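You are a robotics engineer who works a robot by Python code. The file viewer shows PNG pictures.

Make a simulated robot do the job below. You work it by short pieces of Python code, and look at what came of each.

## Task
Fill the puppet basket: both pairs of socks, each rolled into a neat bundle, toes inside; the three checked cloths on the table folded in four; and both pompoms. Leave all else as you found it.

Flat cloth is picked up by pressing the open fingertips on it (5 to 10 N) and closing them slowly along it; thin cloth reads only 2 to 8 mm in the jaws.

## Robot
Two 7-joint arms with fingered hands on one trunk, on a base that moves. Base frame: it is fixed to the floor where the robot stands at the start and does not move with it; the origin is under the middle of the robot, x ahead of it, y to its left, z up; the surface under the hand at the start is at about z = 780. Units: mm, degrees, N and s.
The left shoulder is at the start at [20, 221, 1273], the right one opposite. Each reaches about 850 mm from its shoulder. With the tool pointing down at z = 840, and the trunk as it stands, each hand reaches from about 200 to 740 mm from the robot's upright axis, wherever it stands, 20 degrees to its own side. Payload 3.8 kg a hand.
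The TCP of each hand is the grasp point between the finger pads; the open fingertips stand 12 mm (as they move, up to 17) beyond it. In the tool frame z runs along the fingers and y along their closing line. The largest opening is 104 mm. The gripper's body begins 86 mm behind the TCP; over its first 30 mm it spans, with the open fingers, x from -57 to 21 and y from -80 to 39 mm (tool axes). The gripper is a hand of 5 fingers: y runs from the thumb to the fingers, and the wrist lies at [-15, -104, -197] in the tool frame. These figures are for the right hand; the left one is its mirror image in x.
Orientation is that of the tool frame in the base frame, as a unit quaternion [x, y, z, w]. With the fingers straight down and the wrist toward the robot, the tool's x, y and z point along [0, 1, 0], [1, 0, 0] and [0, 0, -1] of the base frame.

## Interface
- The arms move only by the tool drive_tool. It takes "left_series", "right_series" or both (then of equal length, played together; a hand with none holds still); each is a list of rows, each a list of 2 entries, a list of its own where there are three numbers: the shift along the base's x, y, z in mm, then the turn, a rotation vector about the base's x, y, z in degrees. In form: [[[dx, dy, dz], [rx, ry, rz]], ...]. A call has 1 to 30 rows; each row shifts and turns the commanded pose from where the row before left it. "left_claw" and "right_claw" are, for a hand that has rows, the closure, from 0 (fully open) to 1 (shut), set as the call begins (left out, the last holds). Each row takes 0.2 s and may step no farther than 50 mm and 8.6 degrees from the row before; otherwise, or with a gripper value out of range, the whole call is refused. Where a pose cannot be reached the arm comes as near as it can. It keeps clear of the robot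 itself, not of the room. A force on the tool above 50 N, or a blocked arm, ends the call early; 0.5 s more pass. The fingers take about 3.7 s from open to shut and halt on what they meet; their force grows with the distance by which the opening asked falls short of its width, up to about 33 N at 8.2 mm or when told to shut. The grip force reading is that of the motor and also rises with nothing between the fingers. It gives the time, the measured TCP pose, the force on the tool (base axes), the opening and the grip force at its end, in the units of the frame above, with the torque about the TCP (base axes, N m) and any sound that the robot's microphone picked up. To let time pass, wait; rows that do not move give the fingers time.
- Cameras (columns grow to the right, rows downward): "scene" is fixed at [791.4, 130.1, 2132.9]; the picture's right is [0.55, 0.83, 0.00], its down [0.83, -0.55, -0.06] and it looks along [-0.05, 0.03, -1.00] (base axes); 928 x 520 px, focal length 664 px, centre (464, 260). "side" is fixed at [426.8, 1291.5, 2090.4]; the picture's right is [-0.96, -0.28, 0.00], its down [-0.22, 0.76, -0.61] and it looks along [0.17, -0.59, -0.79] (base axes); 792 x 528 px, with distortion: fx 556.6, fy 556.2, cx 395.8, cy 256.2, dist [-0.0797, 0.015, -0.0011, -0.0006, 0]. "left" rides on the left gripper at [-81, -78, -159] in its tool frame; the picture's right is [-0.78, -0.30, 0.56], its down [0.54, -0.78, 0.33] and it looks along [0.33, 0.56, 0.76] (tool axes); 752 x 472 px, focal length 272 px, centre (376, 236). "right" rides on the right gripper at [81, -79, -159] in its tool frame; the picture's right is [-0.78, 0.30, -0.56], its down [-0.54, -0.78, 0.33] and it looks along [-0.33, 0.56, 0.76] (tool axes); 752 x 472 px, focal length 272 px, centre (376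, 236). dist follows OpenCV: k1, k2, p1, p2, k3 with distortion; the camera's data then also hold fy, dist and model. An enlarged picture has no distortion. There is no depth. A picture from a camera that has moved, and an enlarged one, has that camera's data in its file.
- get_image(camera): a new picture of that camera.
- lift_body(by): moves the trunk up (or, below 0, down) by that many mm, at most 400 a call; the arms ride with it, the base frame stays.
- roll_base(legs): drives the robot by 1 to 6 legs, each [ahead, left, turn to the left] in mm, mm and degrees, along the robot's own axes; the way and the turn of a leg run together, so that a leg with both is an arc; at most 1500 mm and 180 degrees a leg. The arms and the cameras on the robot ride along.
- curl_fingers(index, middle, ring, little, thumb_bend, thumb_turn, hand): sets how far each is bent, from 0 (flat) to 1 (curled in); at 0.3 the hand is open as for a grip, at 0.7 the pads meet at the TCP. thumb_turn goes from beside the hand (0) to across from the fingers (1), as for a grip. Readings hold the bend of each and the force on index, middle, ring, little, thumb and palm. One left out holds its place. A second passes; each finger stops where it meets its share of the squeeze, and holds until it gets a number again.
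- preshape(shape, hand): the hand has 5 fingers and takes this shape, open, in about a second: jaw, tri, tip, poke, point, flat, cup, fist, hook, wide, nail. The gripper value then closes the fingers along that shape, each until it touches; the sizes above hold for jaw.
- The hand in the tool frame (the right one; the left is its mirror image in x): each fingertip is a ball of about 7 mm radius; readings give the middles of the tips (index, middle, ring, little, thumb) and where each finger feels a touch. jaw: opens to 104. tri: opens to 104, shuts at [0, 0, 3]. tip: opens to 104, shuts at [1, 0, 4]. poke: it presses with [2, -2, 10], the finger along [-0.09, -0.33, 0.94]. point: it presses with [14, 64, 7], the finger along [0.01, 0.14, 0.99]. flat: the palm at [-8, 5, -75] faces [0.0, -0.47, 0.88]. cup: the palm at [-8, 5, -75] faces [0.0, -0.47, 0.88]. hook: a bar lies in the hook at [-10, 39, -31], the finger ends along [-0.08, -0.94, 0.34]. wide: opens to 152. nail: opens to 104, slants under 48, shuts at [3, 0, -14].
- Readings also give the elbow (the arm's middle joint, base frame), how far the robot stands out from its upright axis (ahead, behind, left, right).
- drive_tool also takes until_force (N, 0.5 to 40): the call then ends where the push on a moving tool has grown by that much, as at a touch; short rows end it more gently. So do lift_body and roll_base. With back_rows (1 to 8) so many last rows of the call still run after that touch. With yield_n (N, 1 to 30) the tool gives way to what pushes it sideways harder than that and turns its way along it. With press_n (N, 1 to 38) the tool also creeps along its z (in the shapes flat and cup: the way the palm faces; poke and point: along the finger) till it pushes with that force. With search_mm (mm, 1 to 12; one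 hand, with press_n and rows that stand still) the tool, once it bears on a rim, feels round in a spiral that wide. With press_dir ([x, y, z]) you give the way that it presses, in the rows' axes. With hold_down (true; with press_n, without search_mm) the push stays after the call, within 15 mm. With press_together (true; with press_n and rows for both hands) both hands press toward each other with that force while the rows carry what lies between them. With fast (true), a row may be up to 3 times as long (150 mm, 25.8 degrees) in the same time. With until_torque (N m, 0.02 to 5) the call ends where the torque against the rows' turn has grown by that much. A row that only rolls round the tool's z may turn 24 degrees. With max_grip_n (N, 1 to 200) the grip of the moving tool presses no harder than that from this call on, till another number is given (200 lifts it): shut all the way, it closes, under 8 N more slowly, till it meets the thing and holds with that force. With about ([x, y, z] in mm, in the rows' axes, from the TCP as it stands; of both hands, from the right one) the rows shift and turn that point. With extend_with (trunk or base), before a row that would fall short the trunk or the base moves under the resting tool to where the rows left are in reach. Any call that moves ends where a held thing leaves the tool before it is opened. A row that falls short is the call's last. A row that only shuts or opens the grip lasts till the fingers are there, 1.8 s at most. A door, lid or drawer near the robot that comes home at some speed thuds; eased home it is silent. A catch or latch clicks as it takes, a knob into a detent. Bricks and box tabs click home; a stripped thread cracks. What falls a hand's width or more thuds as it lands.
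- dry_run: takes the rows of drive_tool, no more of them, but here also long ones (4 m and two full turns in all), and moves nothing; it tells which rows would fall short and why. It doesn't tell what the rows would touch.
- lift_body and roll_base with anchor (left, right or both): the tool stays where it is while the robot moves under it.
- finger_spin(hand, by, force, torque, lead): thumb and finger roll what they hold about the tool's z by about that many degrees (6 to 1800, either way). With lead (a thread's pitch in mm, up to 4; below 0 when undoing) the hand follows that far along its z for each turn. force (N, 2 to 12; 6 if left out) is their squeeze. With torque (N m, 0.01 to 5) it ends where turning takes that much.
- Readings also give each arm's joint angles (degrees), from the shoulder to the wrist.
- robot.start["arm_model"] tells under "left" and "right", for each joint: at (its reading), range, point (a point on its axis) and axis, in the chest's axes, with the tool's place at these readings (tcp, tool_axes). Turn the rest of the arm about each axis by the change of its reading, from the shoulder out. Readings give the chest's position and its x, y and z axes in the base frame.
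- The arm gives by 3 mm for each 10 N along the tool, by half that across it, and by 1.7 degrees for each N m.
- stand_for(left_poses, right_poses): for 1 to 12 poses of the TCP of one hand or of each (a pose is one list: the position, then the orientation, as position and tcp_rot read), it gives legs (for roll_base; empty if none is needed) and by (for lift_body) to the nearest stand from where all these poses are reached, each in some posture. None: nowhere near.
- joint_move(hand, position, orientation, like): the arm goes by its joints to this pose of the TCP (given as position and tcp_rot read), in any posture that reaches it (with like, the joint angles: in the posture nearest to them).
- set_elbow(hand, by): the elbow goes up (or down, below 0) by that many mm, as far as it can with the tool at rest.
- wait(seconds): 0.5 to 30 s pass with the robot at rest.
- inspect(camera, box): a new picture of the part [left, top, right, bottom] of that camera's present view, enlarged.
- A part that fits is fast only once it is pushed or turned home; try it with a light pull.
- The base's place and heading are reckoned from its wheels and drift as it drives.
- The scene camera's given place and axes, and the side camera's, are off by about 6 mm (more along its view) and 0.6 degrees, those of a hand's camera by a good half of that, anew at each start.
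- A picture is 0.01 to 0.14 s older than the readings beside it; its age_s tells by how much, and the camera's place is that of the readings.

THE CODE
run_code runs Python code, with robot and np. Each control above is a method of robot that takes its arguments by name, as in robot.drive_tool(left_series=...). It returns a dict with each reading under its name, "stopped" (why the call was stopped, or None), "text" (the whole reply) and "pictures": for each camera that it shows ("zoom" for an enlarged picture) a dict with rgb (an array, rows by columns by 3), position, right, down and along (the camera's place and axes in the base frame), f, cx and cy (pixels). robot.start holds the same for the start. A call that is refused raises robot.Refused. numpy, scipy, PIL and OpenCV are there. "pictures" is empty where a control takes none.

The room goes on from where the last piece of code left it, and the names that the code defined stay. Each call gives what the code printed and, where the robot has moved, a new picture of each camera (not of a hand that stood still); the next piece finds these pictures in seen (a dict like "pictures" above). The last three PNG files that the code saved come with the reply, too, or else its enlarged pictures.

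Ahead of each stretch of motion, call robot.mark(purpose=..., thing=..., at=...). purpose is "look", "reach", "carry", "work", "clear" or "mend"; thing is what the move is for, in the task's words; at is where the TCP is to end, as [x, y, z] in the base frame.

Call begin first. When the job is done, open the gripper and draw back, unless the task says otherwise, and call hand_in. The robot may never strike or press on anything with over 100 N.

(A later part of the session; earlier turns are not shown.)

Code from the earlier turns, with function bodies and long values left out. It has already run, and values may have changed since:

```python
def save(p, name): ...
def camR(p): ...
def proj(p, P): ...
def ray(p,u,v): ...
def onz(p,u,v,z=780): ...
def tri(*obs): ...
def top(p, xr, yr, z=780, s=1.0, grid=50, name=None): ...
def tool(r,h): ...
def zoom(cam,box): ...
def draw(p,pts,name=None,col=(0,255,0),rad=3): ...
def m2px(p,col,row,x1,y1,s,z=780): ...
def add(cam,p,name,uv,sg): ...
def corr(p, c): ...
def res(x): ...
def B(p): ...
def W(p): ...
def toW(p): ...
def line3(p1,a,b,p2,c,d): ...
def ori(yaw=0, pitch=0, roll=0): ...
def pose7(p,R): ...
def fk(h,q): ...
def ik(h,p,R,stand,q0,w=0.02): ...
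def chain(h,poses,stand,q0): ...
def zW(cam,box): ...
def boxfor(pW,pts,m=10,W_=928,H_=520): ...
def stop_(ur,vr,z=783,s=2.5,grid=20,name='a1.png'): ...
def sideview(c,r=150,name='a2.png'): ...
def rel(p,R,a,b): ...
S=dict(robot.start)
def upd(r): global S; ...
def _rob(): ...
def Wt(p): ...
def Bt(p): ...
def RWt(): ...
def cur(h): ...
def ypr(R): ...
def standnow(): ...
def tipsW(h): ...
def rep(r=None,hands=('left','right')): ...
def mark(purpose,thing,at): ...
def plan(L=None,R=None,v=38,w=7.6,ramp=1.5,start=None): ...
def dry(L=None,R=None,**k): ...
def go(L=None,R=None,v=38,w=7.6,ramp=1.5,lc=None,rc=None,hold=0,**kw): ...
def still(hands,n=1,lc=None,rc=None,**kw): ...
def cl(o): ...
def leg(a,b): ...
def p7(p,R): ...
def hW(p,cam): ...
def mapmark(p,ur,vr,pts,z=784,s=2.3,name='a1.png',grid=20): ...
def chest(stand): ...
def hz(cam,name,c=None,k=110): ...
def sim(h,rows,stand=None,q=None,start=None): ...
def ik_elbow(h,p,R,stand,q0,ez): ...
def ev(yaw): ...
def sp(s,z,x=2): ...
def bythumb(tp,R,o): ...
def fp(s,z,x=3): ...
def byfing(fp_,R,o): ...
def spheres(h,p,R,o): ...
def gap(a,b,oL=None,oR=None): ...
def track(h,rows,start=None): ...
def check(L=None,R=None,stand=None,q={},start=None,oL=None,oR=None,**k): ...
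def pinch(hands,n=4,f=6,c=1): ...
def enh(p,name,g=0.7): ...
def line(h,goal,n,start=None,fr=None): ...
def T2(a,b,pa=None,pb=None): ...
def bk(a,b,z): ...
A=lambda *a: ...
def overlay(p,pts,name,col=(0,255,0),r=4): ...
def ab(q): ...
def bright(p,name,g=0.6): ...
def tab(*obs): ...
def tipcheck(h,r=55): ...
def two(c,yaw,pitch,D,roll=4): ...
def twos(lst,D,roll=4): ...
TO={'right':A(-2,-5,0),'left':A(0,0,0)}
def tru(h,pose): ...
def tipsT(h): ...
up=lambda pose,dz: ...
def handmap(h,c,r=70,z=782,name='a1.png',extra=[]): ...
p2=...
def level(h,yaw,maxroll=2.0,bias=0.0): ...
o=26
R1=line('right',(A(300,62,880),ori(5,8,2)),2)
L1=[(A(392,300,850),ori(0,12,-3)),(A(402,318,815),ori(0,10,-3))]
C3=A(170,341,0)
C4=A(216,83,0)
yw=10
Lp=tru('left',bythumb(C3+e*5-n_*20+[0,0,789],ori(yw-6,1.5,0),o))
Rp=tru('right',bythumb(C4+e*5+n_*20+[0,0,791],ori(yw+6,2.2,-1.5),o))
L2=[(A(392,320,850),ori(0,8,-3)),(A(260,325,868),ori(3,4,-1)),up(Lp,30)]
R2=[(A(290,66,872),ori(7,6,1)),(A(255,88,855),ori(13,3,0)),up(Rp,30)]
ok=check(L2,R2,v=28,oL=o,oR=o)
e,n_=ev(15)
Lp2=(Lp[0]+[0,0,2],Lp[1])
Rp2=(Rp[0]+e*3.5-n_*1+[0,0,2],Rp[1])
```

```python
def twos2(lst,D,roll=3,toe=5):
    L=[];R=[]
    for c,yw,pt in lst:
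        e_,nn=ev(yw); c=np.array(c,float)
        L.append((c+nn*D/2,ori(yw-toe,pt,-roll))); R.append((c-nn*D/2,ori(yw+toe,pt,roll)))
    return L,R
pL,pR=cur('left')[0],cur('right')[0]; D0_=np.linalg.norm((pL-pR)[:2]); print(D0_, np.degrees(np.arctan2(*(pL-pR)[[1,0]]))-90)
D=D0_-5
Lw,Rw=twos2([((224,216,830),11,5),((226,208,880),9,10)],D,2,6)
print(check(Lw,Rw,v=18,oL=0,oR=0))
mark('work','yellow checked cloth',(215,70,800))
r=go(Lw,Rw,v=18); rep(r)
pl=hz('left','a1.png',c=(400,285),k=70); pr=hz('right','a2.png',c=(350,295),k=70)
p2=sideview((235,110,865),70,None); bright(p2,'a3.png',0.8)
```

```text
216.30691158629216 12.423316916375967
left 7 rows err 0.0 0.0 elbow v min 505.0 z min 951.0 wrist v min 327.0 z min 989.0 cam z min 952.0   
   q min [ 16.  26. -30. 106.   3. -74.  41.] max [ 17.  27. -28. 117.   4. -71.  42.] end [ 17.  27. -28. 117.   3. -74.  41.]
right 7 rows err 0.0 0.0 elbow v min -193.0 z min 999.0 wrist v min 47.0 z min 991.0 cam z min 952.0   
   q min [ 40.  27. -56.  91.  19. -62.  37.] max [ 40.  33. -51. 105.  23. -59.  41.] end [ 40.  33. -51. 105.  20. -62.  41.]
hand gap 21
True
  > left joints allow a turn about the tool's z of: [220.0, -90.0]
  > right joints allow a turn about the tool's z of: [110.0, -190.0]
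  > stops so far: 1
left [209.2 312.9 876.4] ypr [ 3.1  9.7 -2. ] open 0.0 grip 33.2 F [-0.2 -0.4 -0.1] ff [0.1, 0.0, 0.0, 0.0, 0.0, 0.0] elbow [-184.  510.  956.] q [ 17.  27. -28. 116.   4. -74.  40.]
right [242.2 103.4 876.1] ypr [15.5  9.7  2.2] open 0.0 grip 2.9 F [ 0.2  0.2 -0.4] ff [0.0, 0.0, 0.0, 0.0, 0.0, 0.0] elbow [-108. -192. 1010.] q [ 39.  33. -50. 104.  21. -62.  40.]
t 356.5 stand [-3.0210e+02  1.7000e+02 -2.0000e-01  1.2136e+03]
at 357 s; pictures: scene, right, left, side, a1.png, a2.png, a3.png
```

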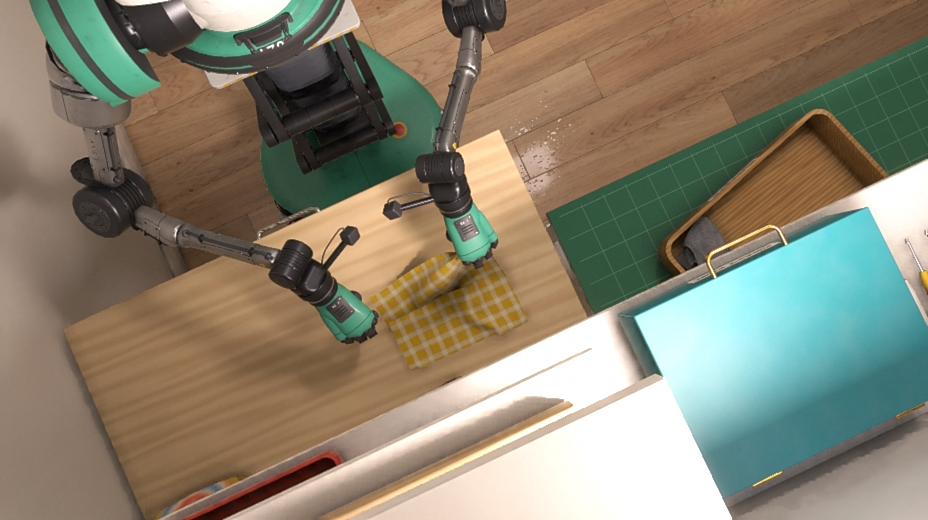

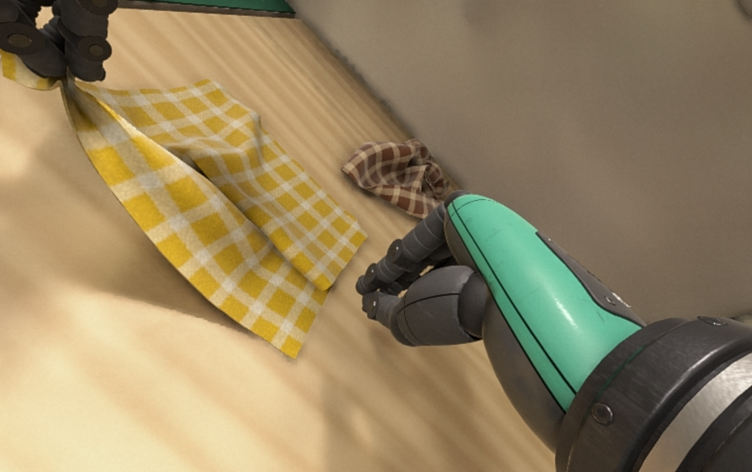

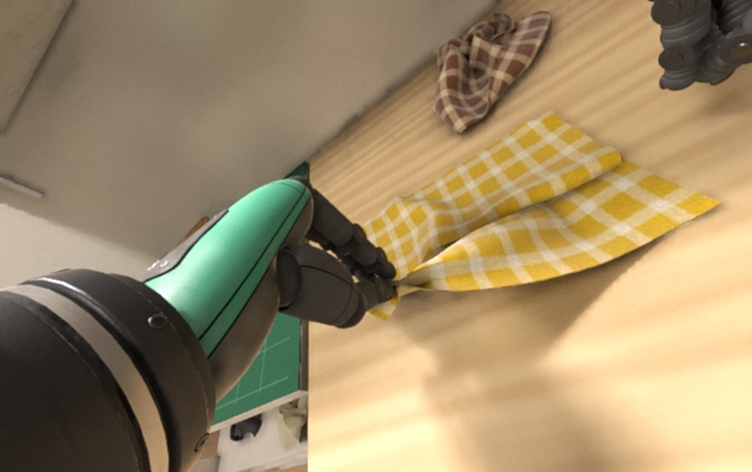

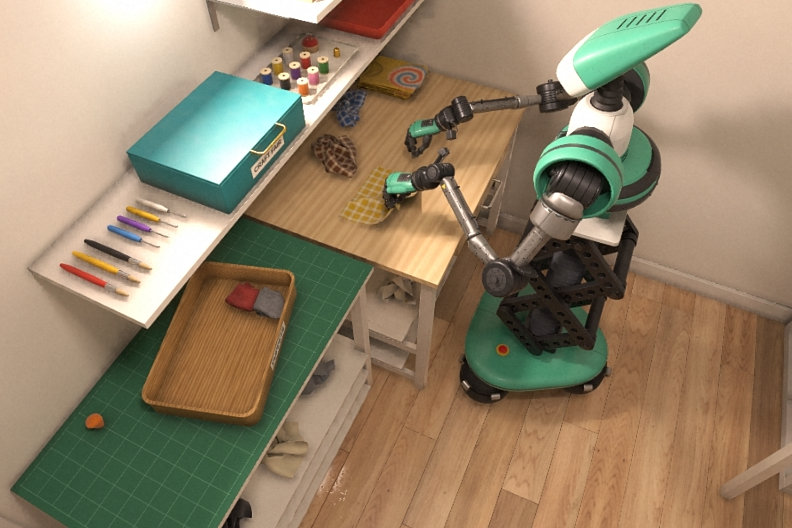

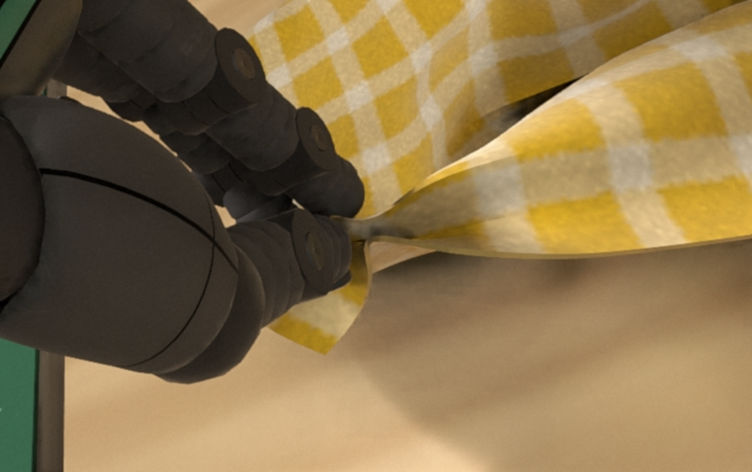

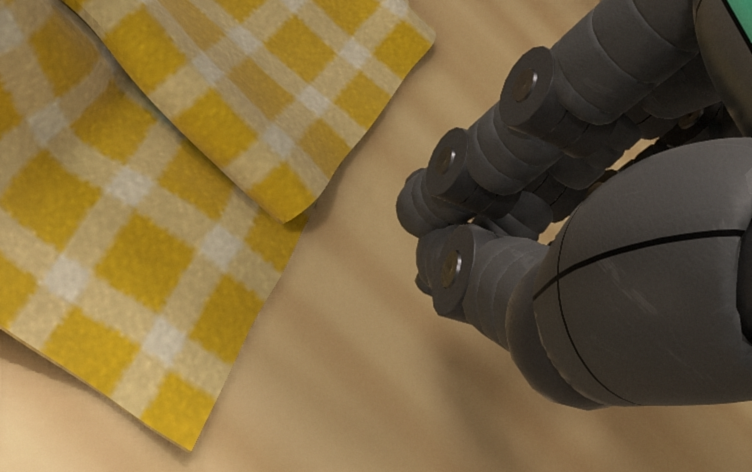

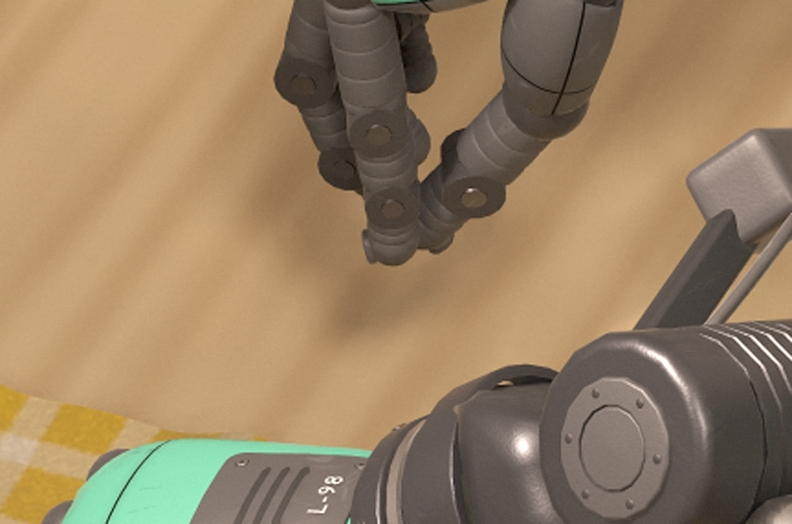

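```python
rep(None)
print(S['right_fingertips'],S['left_fingertips'])
pr=hW(zoom('right',[60,60,420,400]),'right'); save(pr,'a2.png')
pl=hW(zoom('left',[400,80,752,330]),'left'); save(pl,'a3.png')
p1=stop_((150,420),(40,380),z=782,s=2.8,grid=20,name='a1.png')
```

```text
left [209.2 312.9 876.4] ypr [ 3.1  9.7 -2. ] open 0.0 grip 33.2 F [-0.2 -0.4 -0.1] ff [0.1, 0.0, 0.0, 0.0, 0.0, 0.0] elbow [-184.  510.  956.] q [ 17.  27. -28. 116.   4. -74.  40.]
right [242.2 103.4 876.1] ypr [15.5  9.7  2.2] open 0.0 grip 2.9 F [ 0.2  0.2 -0.4] ff [0.0, 0.0, 0.0, 0.0, 0.0, 0.0] elbow [-108. -192. 1010.] q [ 39.  33. -50. 104.  21. -62.  40.]
t 356.5 stand [-3.0210e+02  1.7000e+02 -2.0000e-01  1.2136e+03]
[[5.8, 2.3, 4.1], [-11.0, 3.4, 4.2], [-27.8, 4.7, -0.4], [-43.8, 5.7, -11.8], [-1.7, -6.9, 3.2]] [[-7.4, 2.8, 4.3], [8.9, 1.9, 3.9], [26.5, -0.5, -0.5], [42.8, 1.9, -12.4], [0.5, -7.5, 2.1]]
at 357 s; pictures: a2.png, a3.png, a1.png
```

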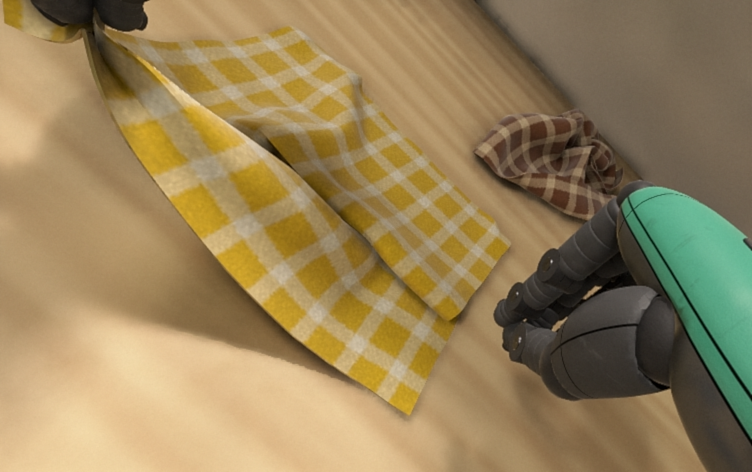

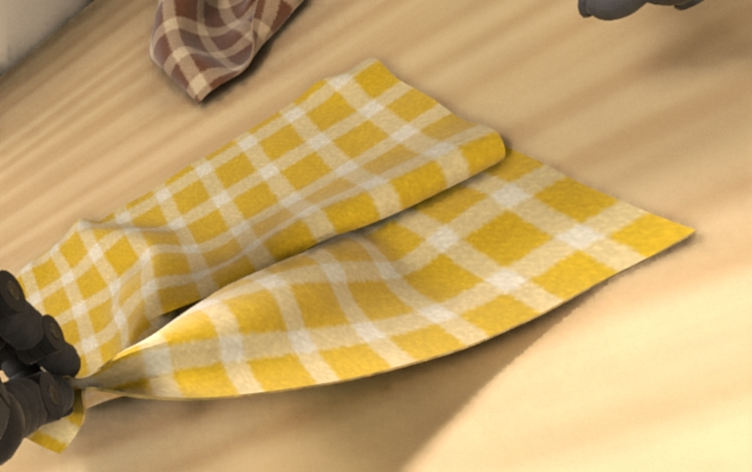

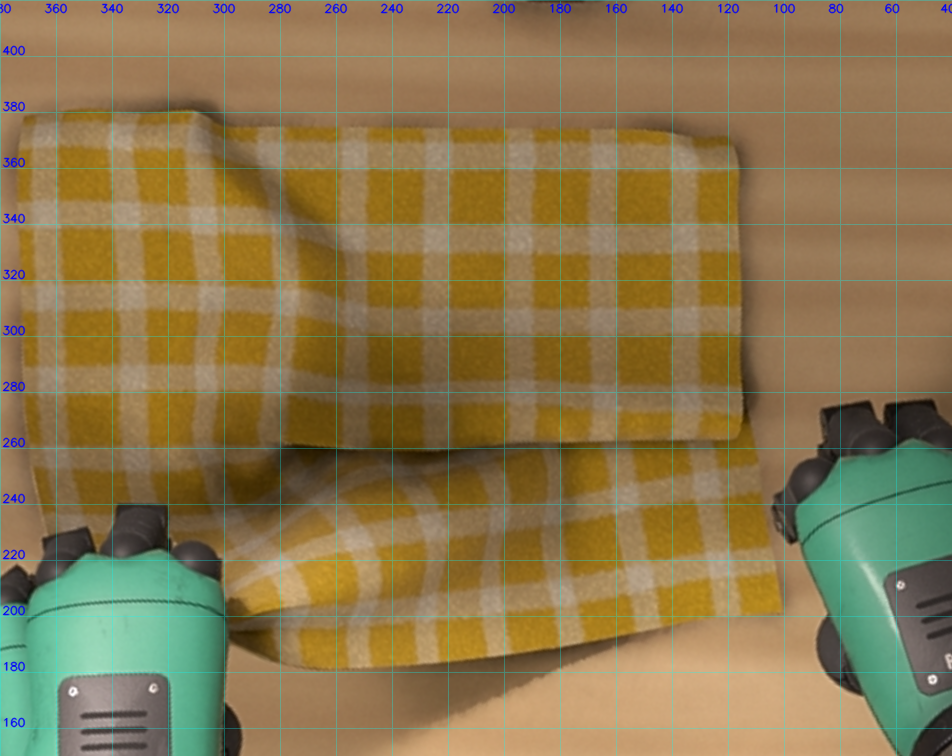

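```python
o=39
Rp=tru('right',bythumb((210,114,792),ori(50,1.5,-1),o))
Rw=[up(Rp,30),up(Rp,2)]
ok=check(None,Rw,v=20,oR=o); print(ok)
if ok:
    mark('mend','yellow checked cloth',Rp[0])
    r=go(None,Rw[:1],v=20,w=5,rc=cl(o),hold=1)
    pr=handmap('right',(228,135),name='a1.png'); print(tipsT('right').round(1))
```

```text
right 8 rows err 0.0 0.0 elbow v min -192.0 z min 1011.0 wrist v min 46.0 z min 992.0 cam z min 953.0   
   q min [ 40.  29. -59.  85.  23. -61.  -6.] max [ 48.  33. -51. 104.  52. -50.  38.] end [ 46.  29. -59.  85.  52. -50.  -6.]
hand gap 36
True
[[239.1 157.4 823.1]
 [251.4 147.6 822.7]
 [266.3 136.7 827.4]
 [278.5 128.9 839.6]
 [208.5 113.  822.3]]
at 359 s; pictures: scene, right, side, a1.png
```

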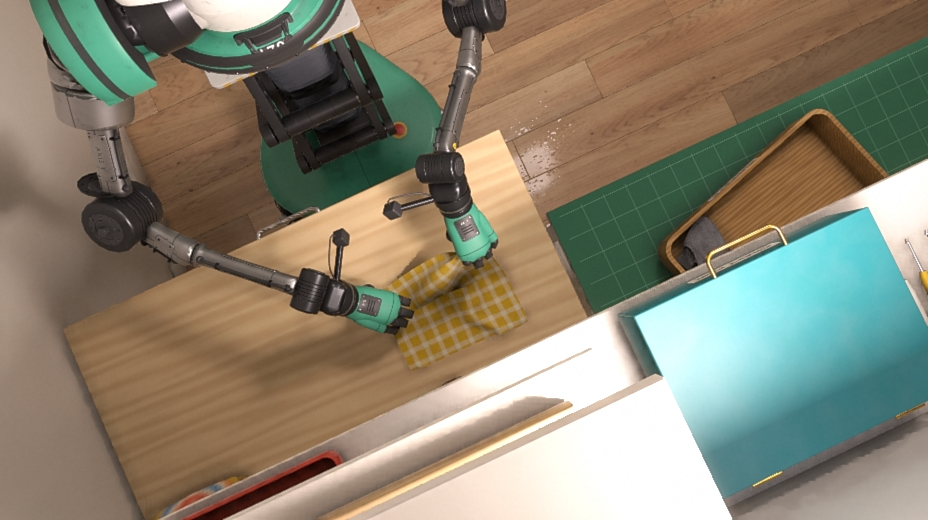

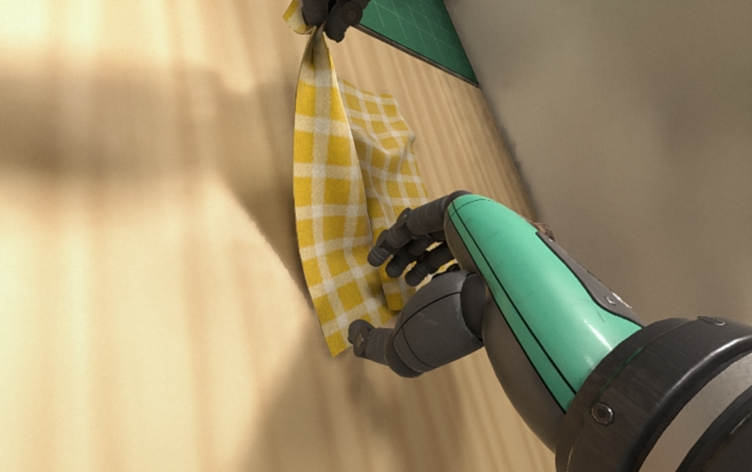

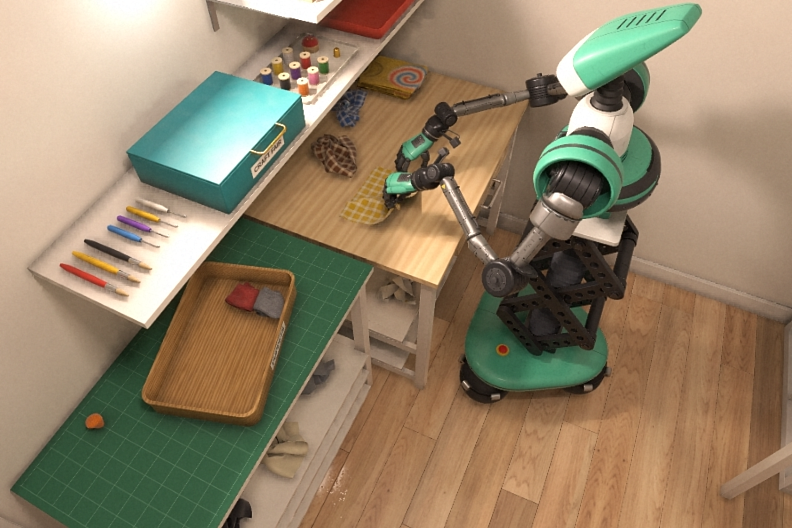

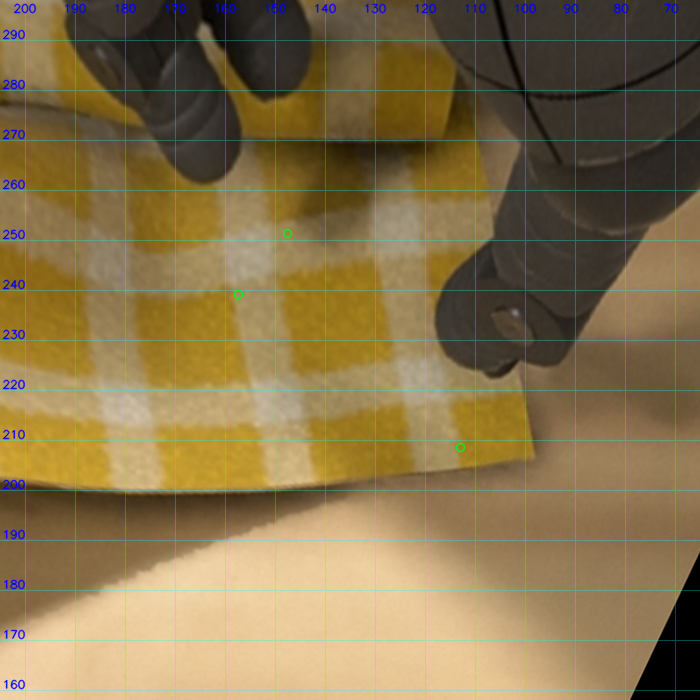

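```python
r=go(None,[(Rp[0]+[4,-1,2],Rp[1])],v=14,ramp=1)
r=still(['right'],3,press_n=7); print(tipsT('right').round(1), S['right_ft_force'])
r=still(['right'],4,press_n=7,rc=cl(14),max_grip_n=7); rep(r,['right']); print(tipsT('right').round(1))
pr=hz('right','a2.png',c=(350,295),k=70)
pl=hW(zoom('left',[600,80,752,260]),'left'); save(pl,'a3.png')
```

```text
[[244.2 158.1 792.4]
 [256.6 148.4 791.8]
 [271.6 137.6 796.3]
 [283.9 129.8 808.4]
 [214.4 112.  790.9]] [-1.2, -0.5, 8.6]
  > right joints allow a turn about the tool's z of: [150.0, -70.0]
  > stops so far: 1
right [234.6 140.1 792.3] ypr [50.1  1.9 -0.8] open 17.5 grip 7.1 F [-0.3  0.1  5.2] ff [0.0, 0.1, 0.0, 0.0, 0.0, 0.0] elbow [ -74. -166. 1023.] q [ 48.  28. -61.  82.  54. -48.  -7.]
t 363.4 stand [-3.0210e+02  1.7000e+02 -2.0000e-01  1.2135e+03]
[[236.4 146.5 790.8]
 [251.  139.6 789.6]
 [261.9 125.6 793.5]
 [273.8 117.5 804.8]
 [227.3 129.7 791.9]]
at 364 s; pictures: scene, right, side, a2.png, a3.png
```

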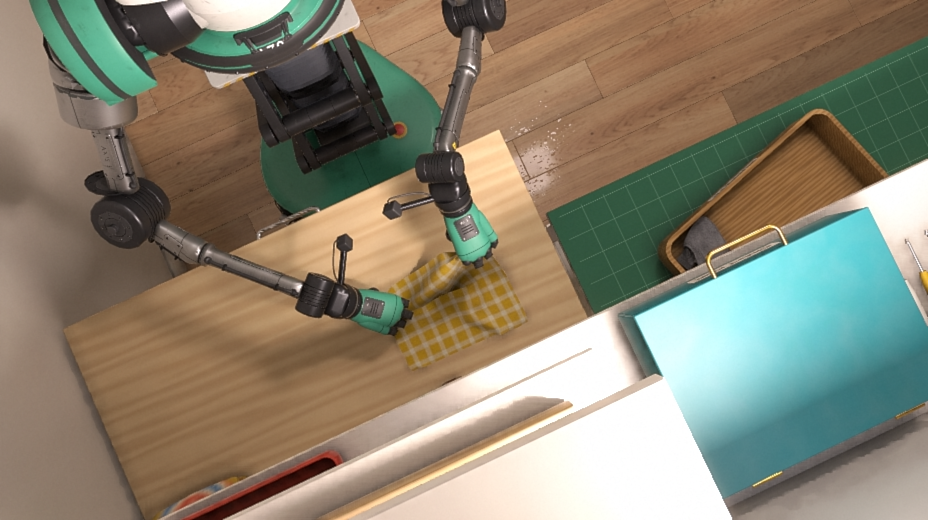

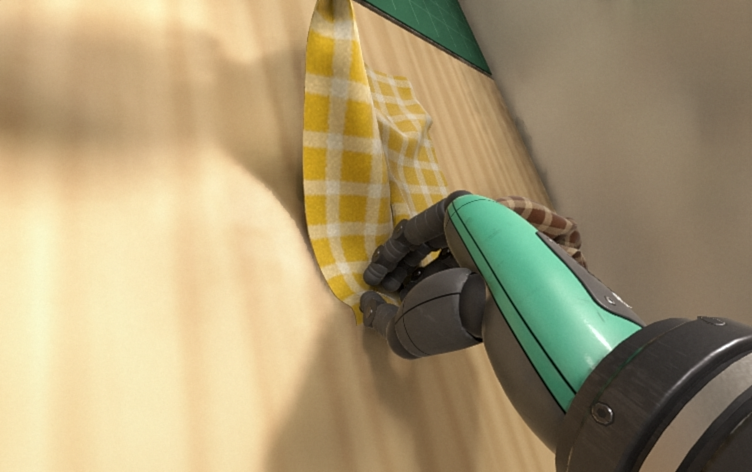

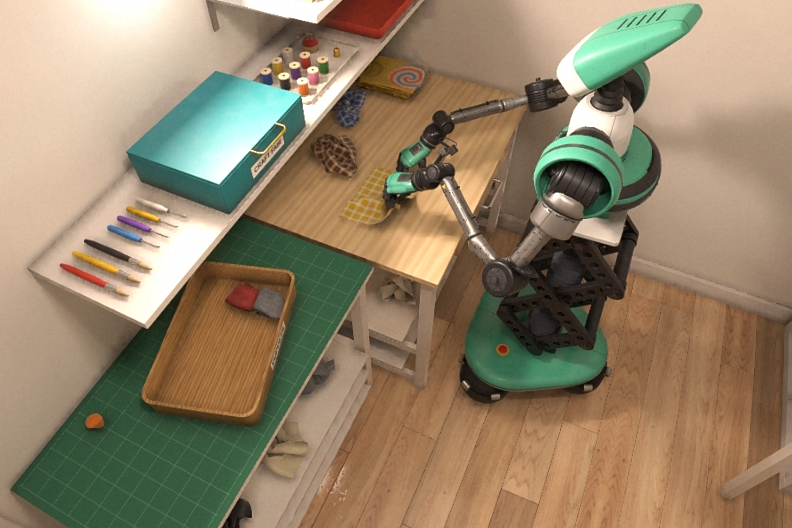

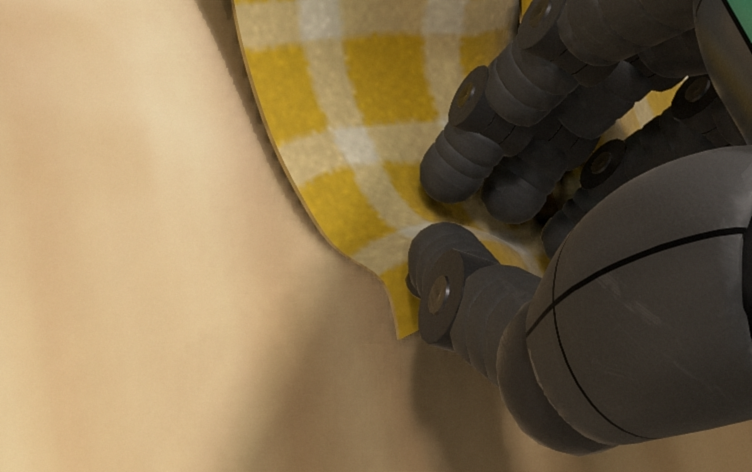

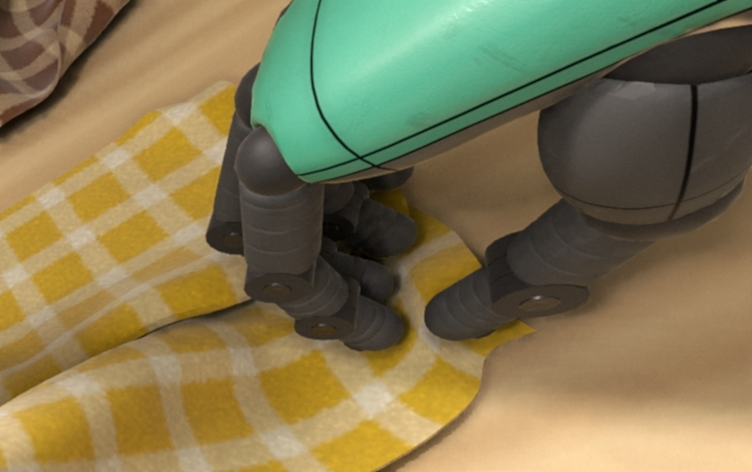

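```python
r=still(['right'],4,press_n=5,rc=1,max_grip_n=14); rep(r,['right']); print(tipsT('right').round(1)); print(S['right_fingertips'])
pr=hz('right','a2.png',c=(350,295),k=60)
pl=hW(zoom('left',[620,110,740,240]),'left'); save(pl,'a3.png')
```

```text
> right joints allow a turn about the tool's z of: [150.0, -70.0]
  > stops so far: 1
right [235.3 140.5 792.6] ypr [50.   2.1 -0.8] open 8.0 grip 13.5 F [ 1.4 -0.8  7. ] ff [0.1, 0.0, 0.1, 0.0, 0.0, 0.1] elbow [ -76. -167. 1023.] q [ 48.  28. -61.  82.  54. -48.  -7.]
t 364.9 stand [-3.0200e+02  1.7010e+02 -2.0000e-01  1.2135e+03]
[[233.4 143.9 791.4]
 [246.7 134.7 791.2]
 [257.9 122.2 793.5]
 [270.6 114.4 805.5]
 [232.9 133.9 793.5]]
[[5.7, 6.4, 1.2], [-10.5, 7.9, 1.7], [-27.1, 5.6, -0.5], [-42.0, 8.3, -12.2], [-0.4, -1.5, -1.1]]
at 365 s; pictures: scene, right, side, a2.png, a3.png
```

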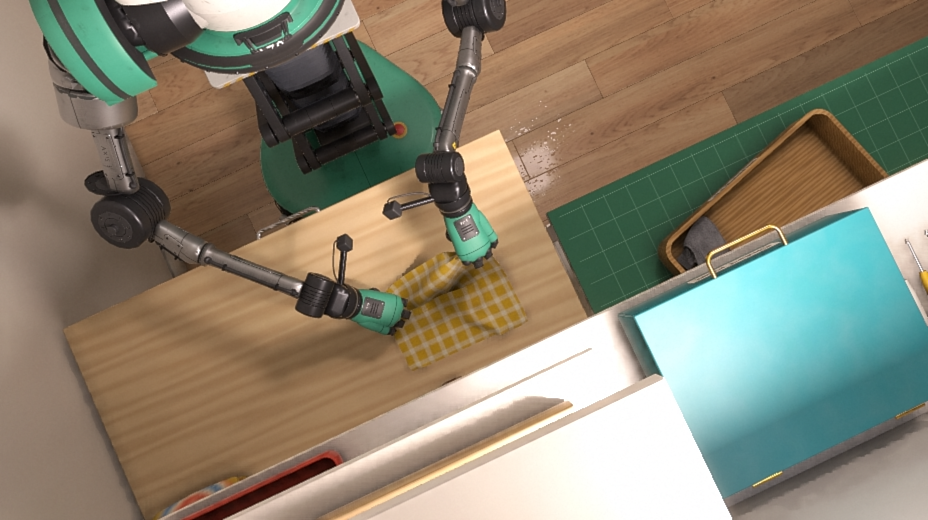

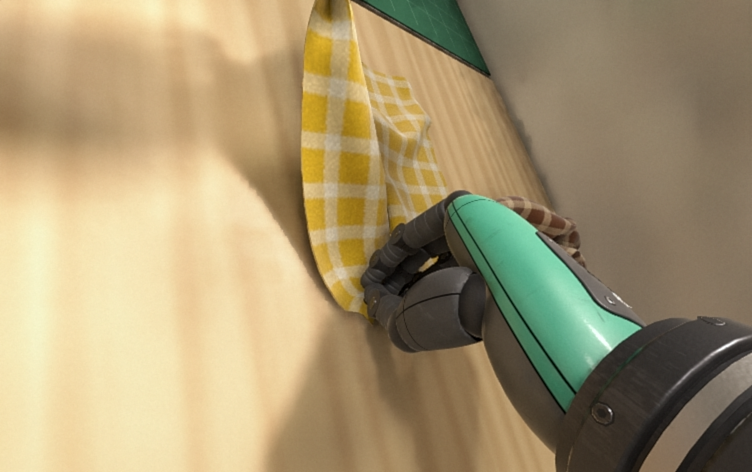

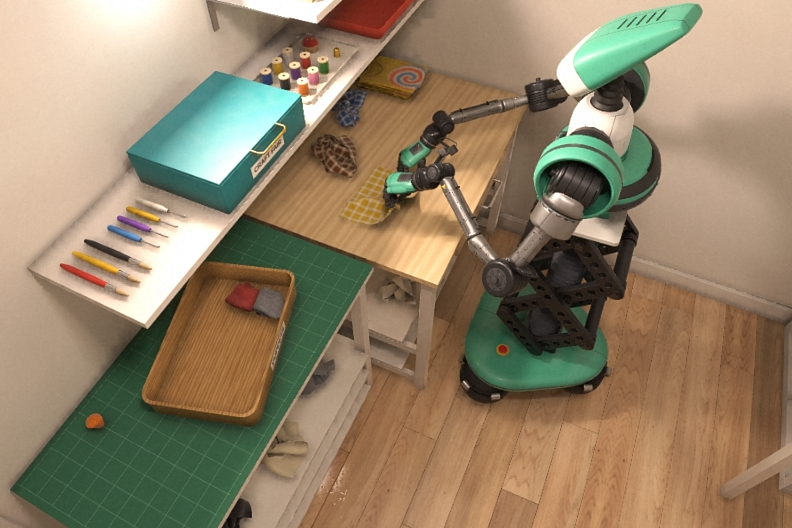

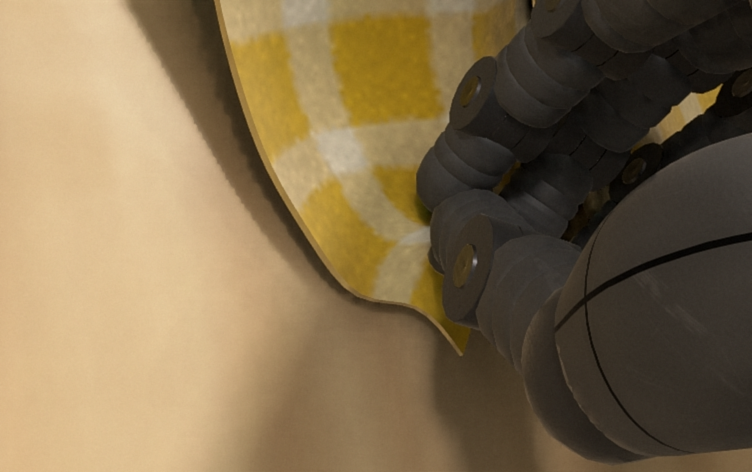

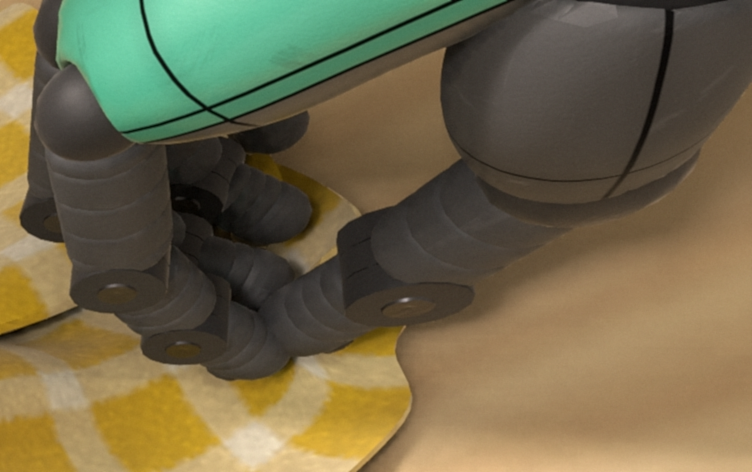

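```python
print(cur('left'),cur('right'))
```

```text
(array([209.06423298, 312.97510499, 876.3       ]), Rotation.from_matrix(array([[-0.04485   ,  0.98453518,  0.1693486 ],
                            [ 0.99851178,  0.04944459, -0.02300981],
                            [-0.03102734,  0.16806459, -0.98528757]]))) (array([235.25258157, 140.45096059, 792.6       ]), Rotation.from_matrix(array([[-0.76559856,  0.64239141,  0.03452714],
                            [ 0.64316598,  0.7654828 ,  0.01932894],
                            [-0.01401319,  0.03700489, -0.99921683]])))
at 365 s; pictures: none, as the robot has not moved
```

```python
import inspect as _i
hz('right','a1.png')
sideview(A(260,230,820),r=200,name='a2.png')
stop_((120,420),(30,430),name='a3.png')
```

```text
at 365 s; pictures: a1.png, a2.png, a3.png
```

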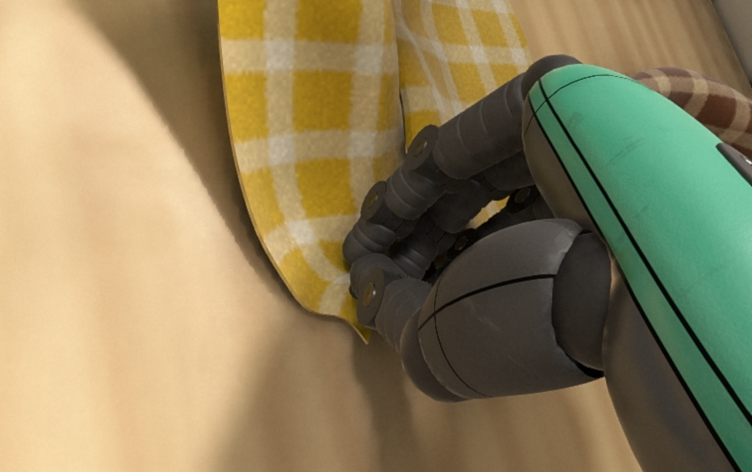

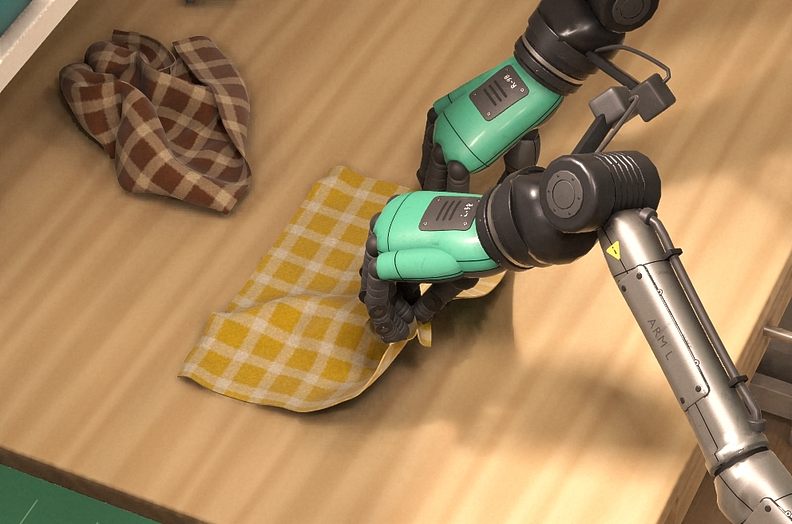

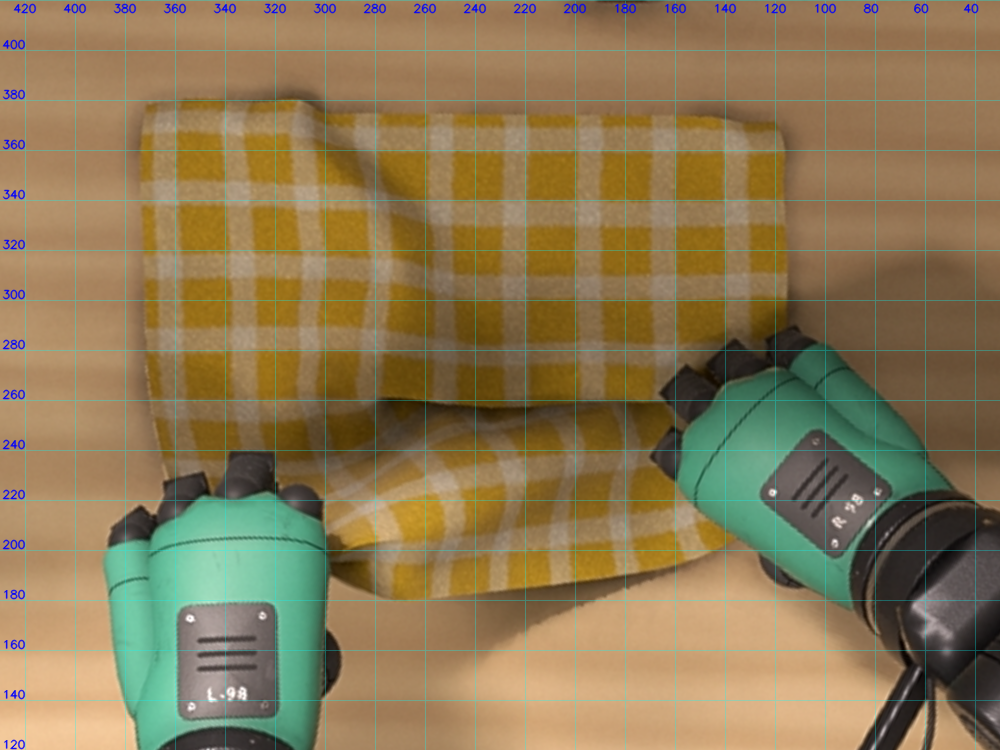

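```python
rep(None)
p,R=cur('right')
mark('carry','yellow checked cloth',A(225,140,840))
r=go(R=[(p+A(-2,1,18),R),(p+A(-8,3,45),ori(47,5,0))],v=14)
rep(r,['right'])
hz('right','a1.png')
sideview(A(260,230,820),r=200,name='a2.png')
```

```text
left [209.1 313.  876.3] ypr [ 2.9  9.7 -1.8] open 0.0 grip 33.5 F [-0.2 -0.8 -0.1] ff [0.1, 0.0, 0.0, 0.1, 0.0, 0.1] elbow [-184.  510.  956.] q [ 17.  27. -28. 116.   3. -74.  40.]
right [235.3 140.5 792.6] ypr [50.   2.1 -0.8] open 8.0 grip 13.5 F [ 1.4 -0.8  7. ] ff [0.1, 0.0, 0.1, 0.0, 0.0, 0.1] elbow [ -76. -167. 1023.] q [ 48.  28. -61.  82.  54. -48.  -7.]
t 364.9 stand [-3.0200e+02  1.7010e+02 -2.0000e-01  1.2135e+03]
STOPPED: stopped in row 5 (right hand): the held thing left the tool; the commanded pose is now the measured one
STOPPED: stopped in row 5 (right hand): the held thing left the tool; the commanded pose is now the measured one
  > right joints allow a turn about the tool's z of: [170.0, -90.0]
  > stops so far: 1
  > stopped in row 5 (right hand): the held thing left the tool; the commanded pose is now the measured one
right [226.4 141.9 829.7] ypr [47.5  3.9 -0.3] open 0.0 grip 7.7 F [0.3 0.3 0. ] ff [0.0, 0.0, 0.1, 0.1, 0.0, 0.1] elbow [ -81. -182. 1027.] q [ 47.  31. -59.  91.  51. -51.   0.]
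t 366.1 stand [-3.0210e+02  1.7000e+02 -2.0000e-01  1.2135e+03]
at 366 s; pictures: scene, right, side, a1.png, a2.png
```

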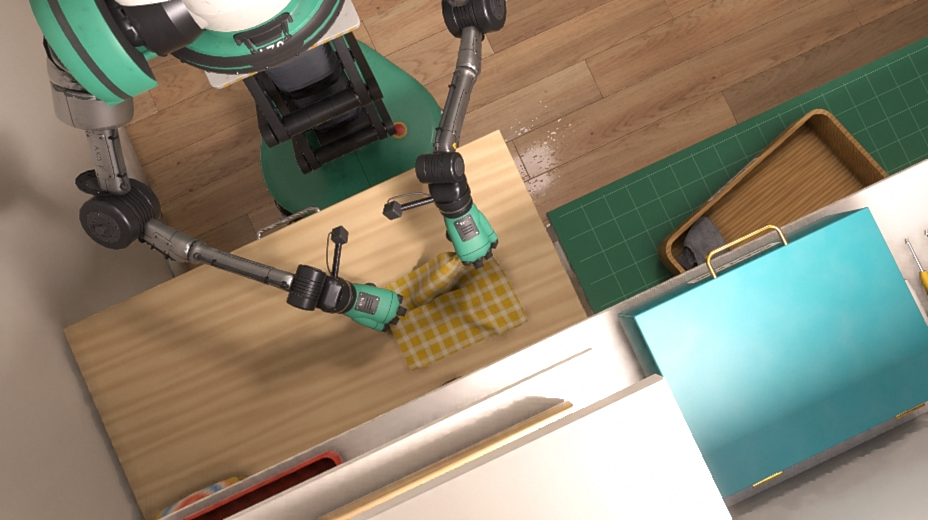

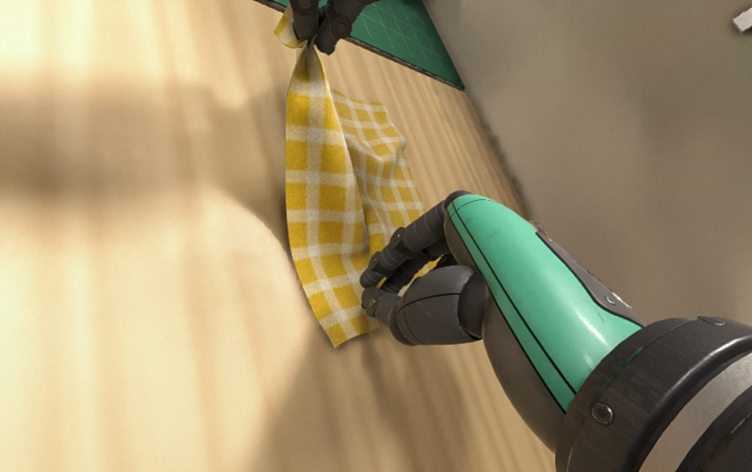

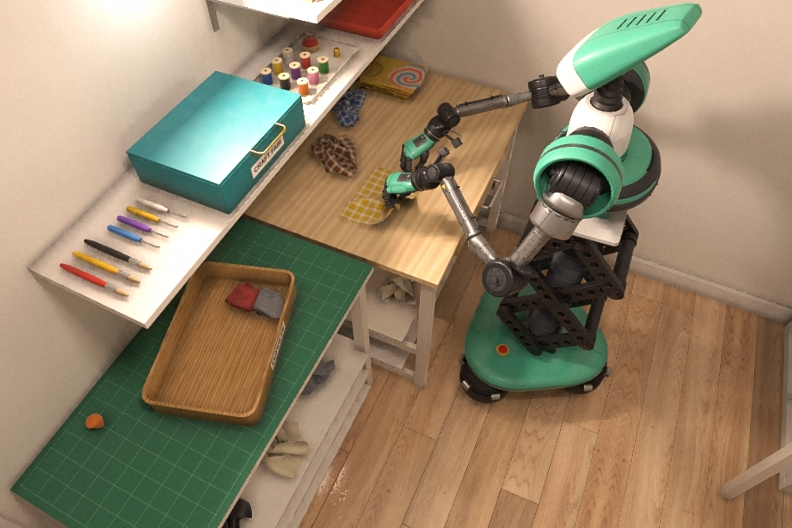

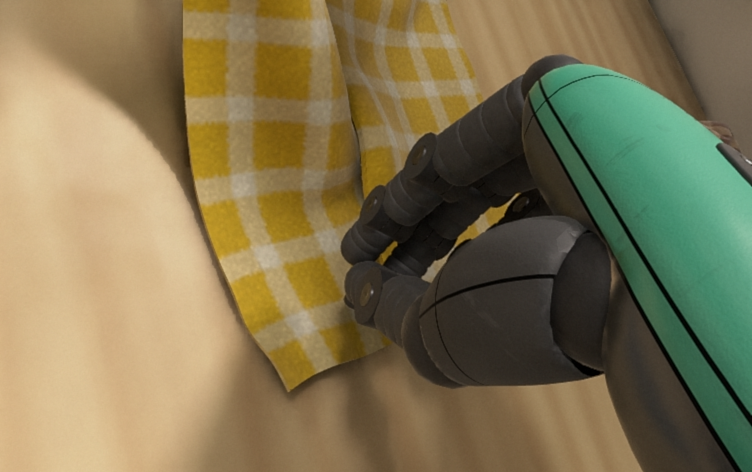

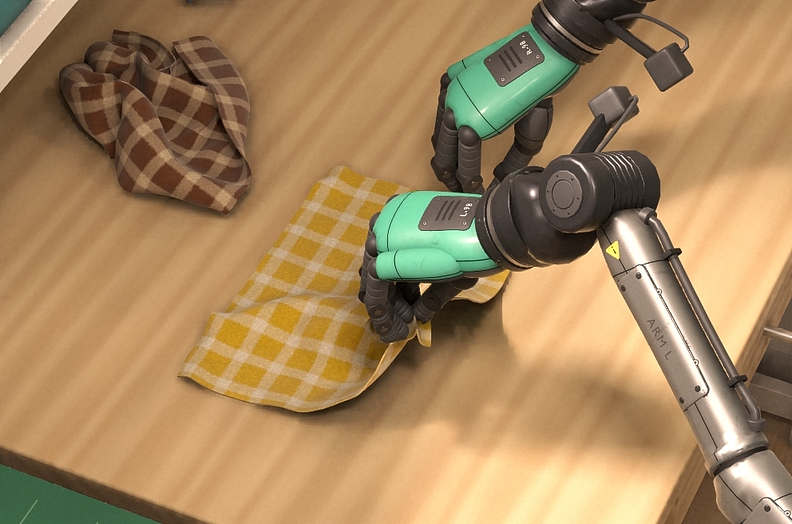

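```python
pl=hW(robot.get_image(camera='left')['pictures']['left'],'left'); save(pl,'a1.png')
pr=hW(zoom('right',[200,20,520,380]),'right'); save(pr,'a2.png')
ps=stop_((140,330),(70,350),s=4,name='a3.png')
print(pr['rgb'].shape)
print(TO)
```

```text
(472, 752, 3)
{'right': array([-2., -5.,  0.]), 'left': array([0., 0., 0.])}
at 366 s; pictures: a1.png, a2.png, a3.png
```

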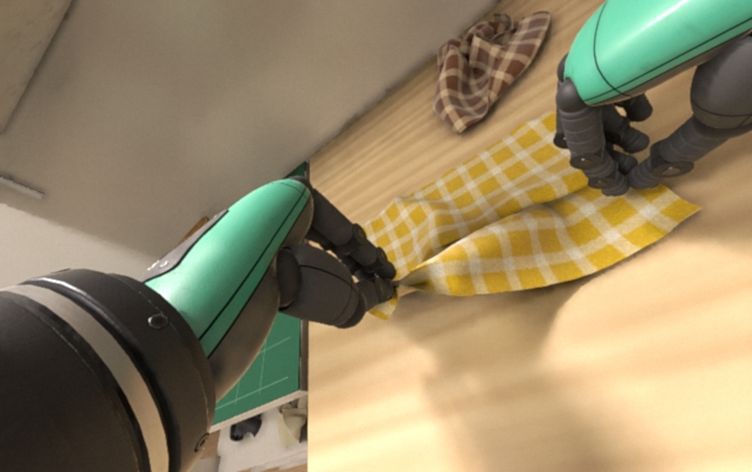

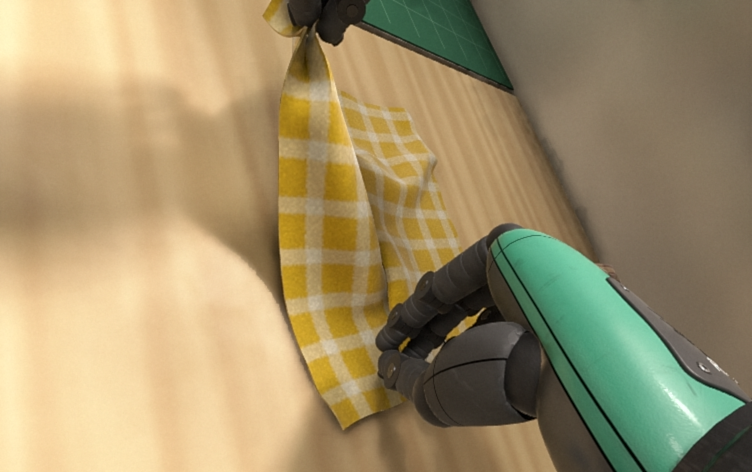

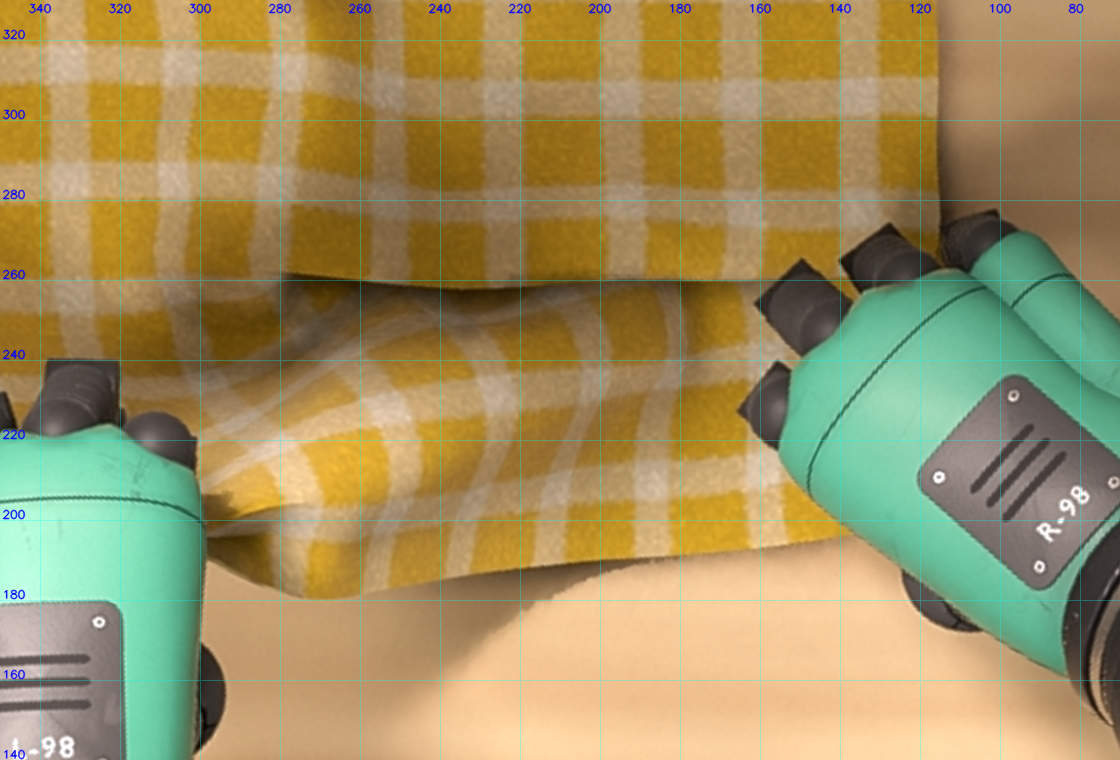

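```python
print(tri((pl,701,209),(pr,343,430)), onz(pr,343,430,782), onz(pl,701,209,782))
# edge polyline in both pictures
eL=np.array([(701,209),(672,231),(636,254),(600,271),(560,284),(520,290),(480,294),(445,295)],float)
eR=np.array([(343,430),(330,410),(315,386),(303,362),(293,335),(285,300),(279,260),(278,210),(278,150),(279,100),(285,75)],float)
from scipy.interpolate import interp1d
t=np.linspace(0,len(eR)-1,400); ER=interp1d(np.arange(len(eR)),eR,axis=0)(t)
for x,y in eL:
    res=[tri((pl,x,y),(pr,a,b)) for a,b in ER]
    k=np.argmin([r_[1][0] for r_ in res]); print((x,y),ER[k].round(),res[k])
print(tipsW('left').round(1)); print(tipsT('right').round(1))
```

```text
(array([204.8, 109.3, 785.7]), [2.0, 2.0]) [208.88412189 108.34226202 782.        ] [204.21572766 108.31028486 782.        ]
(np.float64(701.0), np.float64(209.0)) [334. 416.] (array([195.9, 118.5, 802. ]), [0.0, 0.0])
(np.float64(672.0), np.float64(231.0)) [314. 383.] (array([190.7, 137.6, 800.6]), [0.0, 0.0])
(np.float64(636.0), np.float64(254.0)) [291. 326.] (array([179.9, 166.4, 816.5]), [0.0, 0.0])
(np.float64(600.0), np.float64(271.0)) [280. 263.] (array([172.7, 191.4, 835.7]), [1.1, 1.1])
(np.float64(560.0), np.float64(284.0)) [280. 264.] (array([190.7, 208.2, 794.3]), [2.1, 2.1])
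(np.float64(520.0), np.float64(290.0)) [279. 262.] (array([221. , 235.5, 732.8]), [0.5, 0.5])
(np.float64(480.0), np.float64(294.0)) [278. 192.] (array([211.6, 266.1, 781.2]), [0.0, 0.0])
(np.float64(445.0), np.float64(295.0)) [279. 106.] (array([196. , 281.3, 838.8]), [0.0, 0.0])
[[213.1 305.5 873.1]
 [211.4 321.7 872.8]
 [207.5 339.3 876.2]
 [207.1 355.9 887.8]
 [202.2 312.9 873.3]]
[[225.1 145.9 824.5]
 [235.6 132.8 825.5]
 [246.2 119.8 829.2]
 [257.3 109.9 841.2]
 [220.2 133.  825.7]]
at 366 s; pictures: none, as the robot has not moved
```

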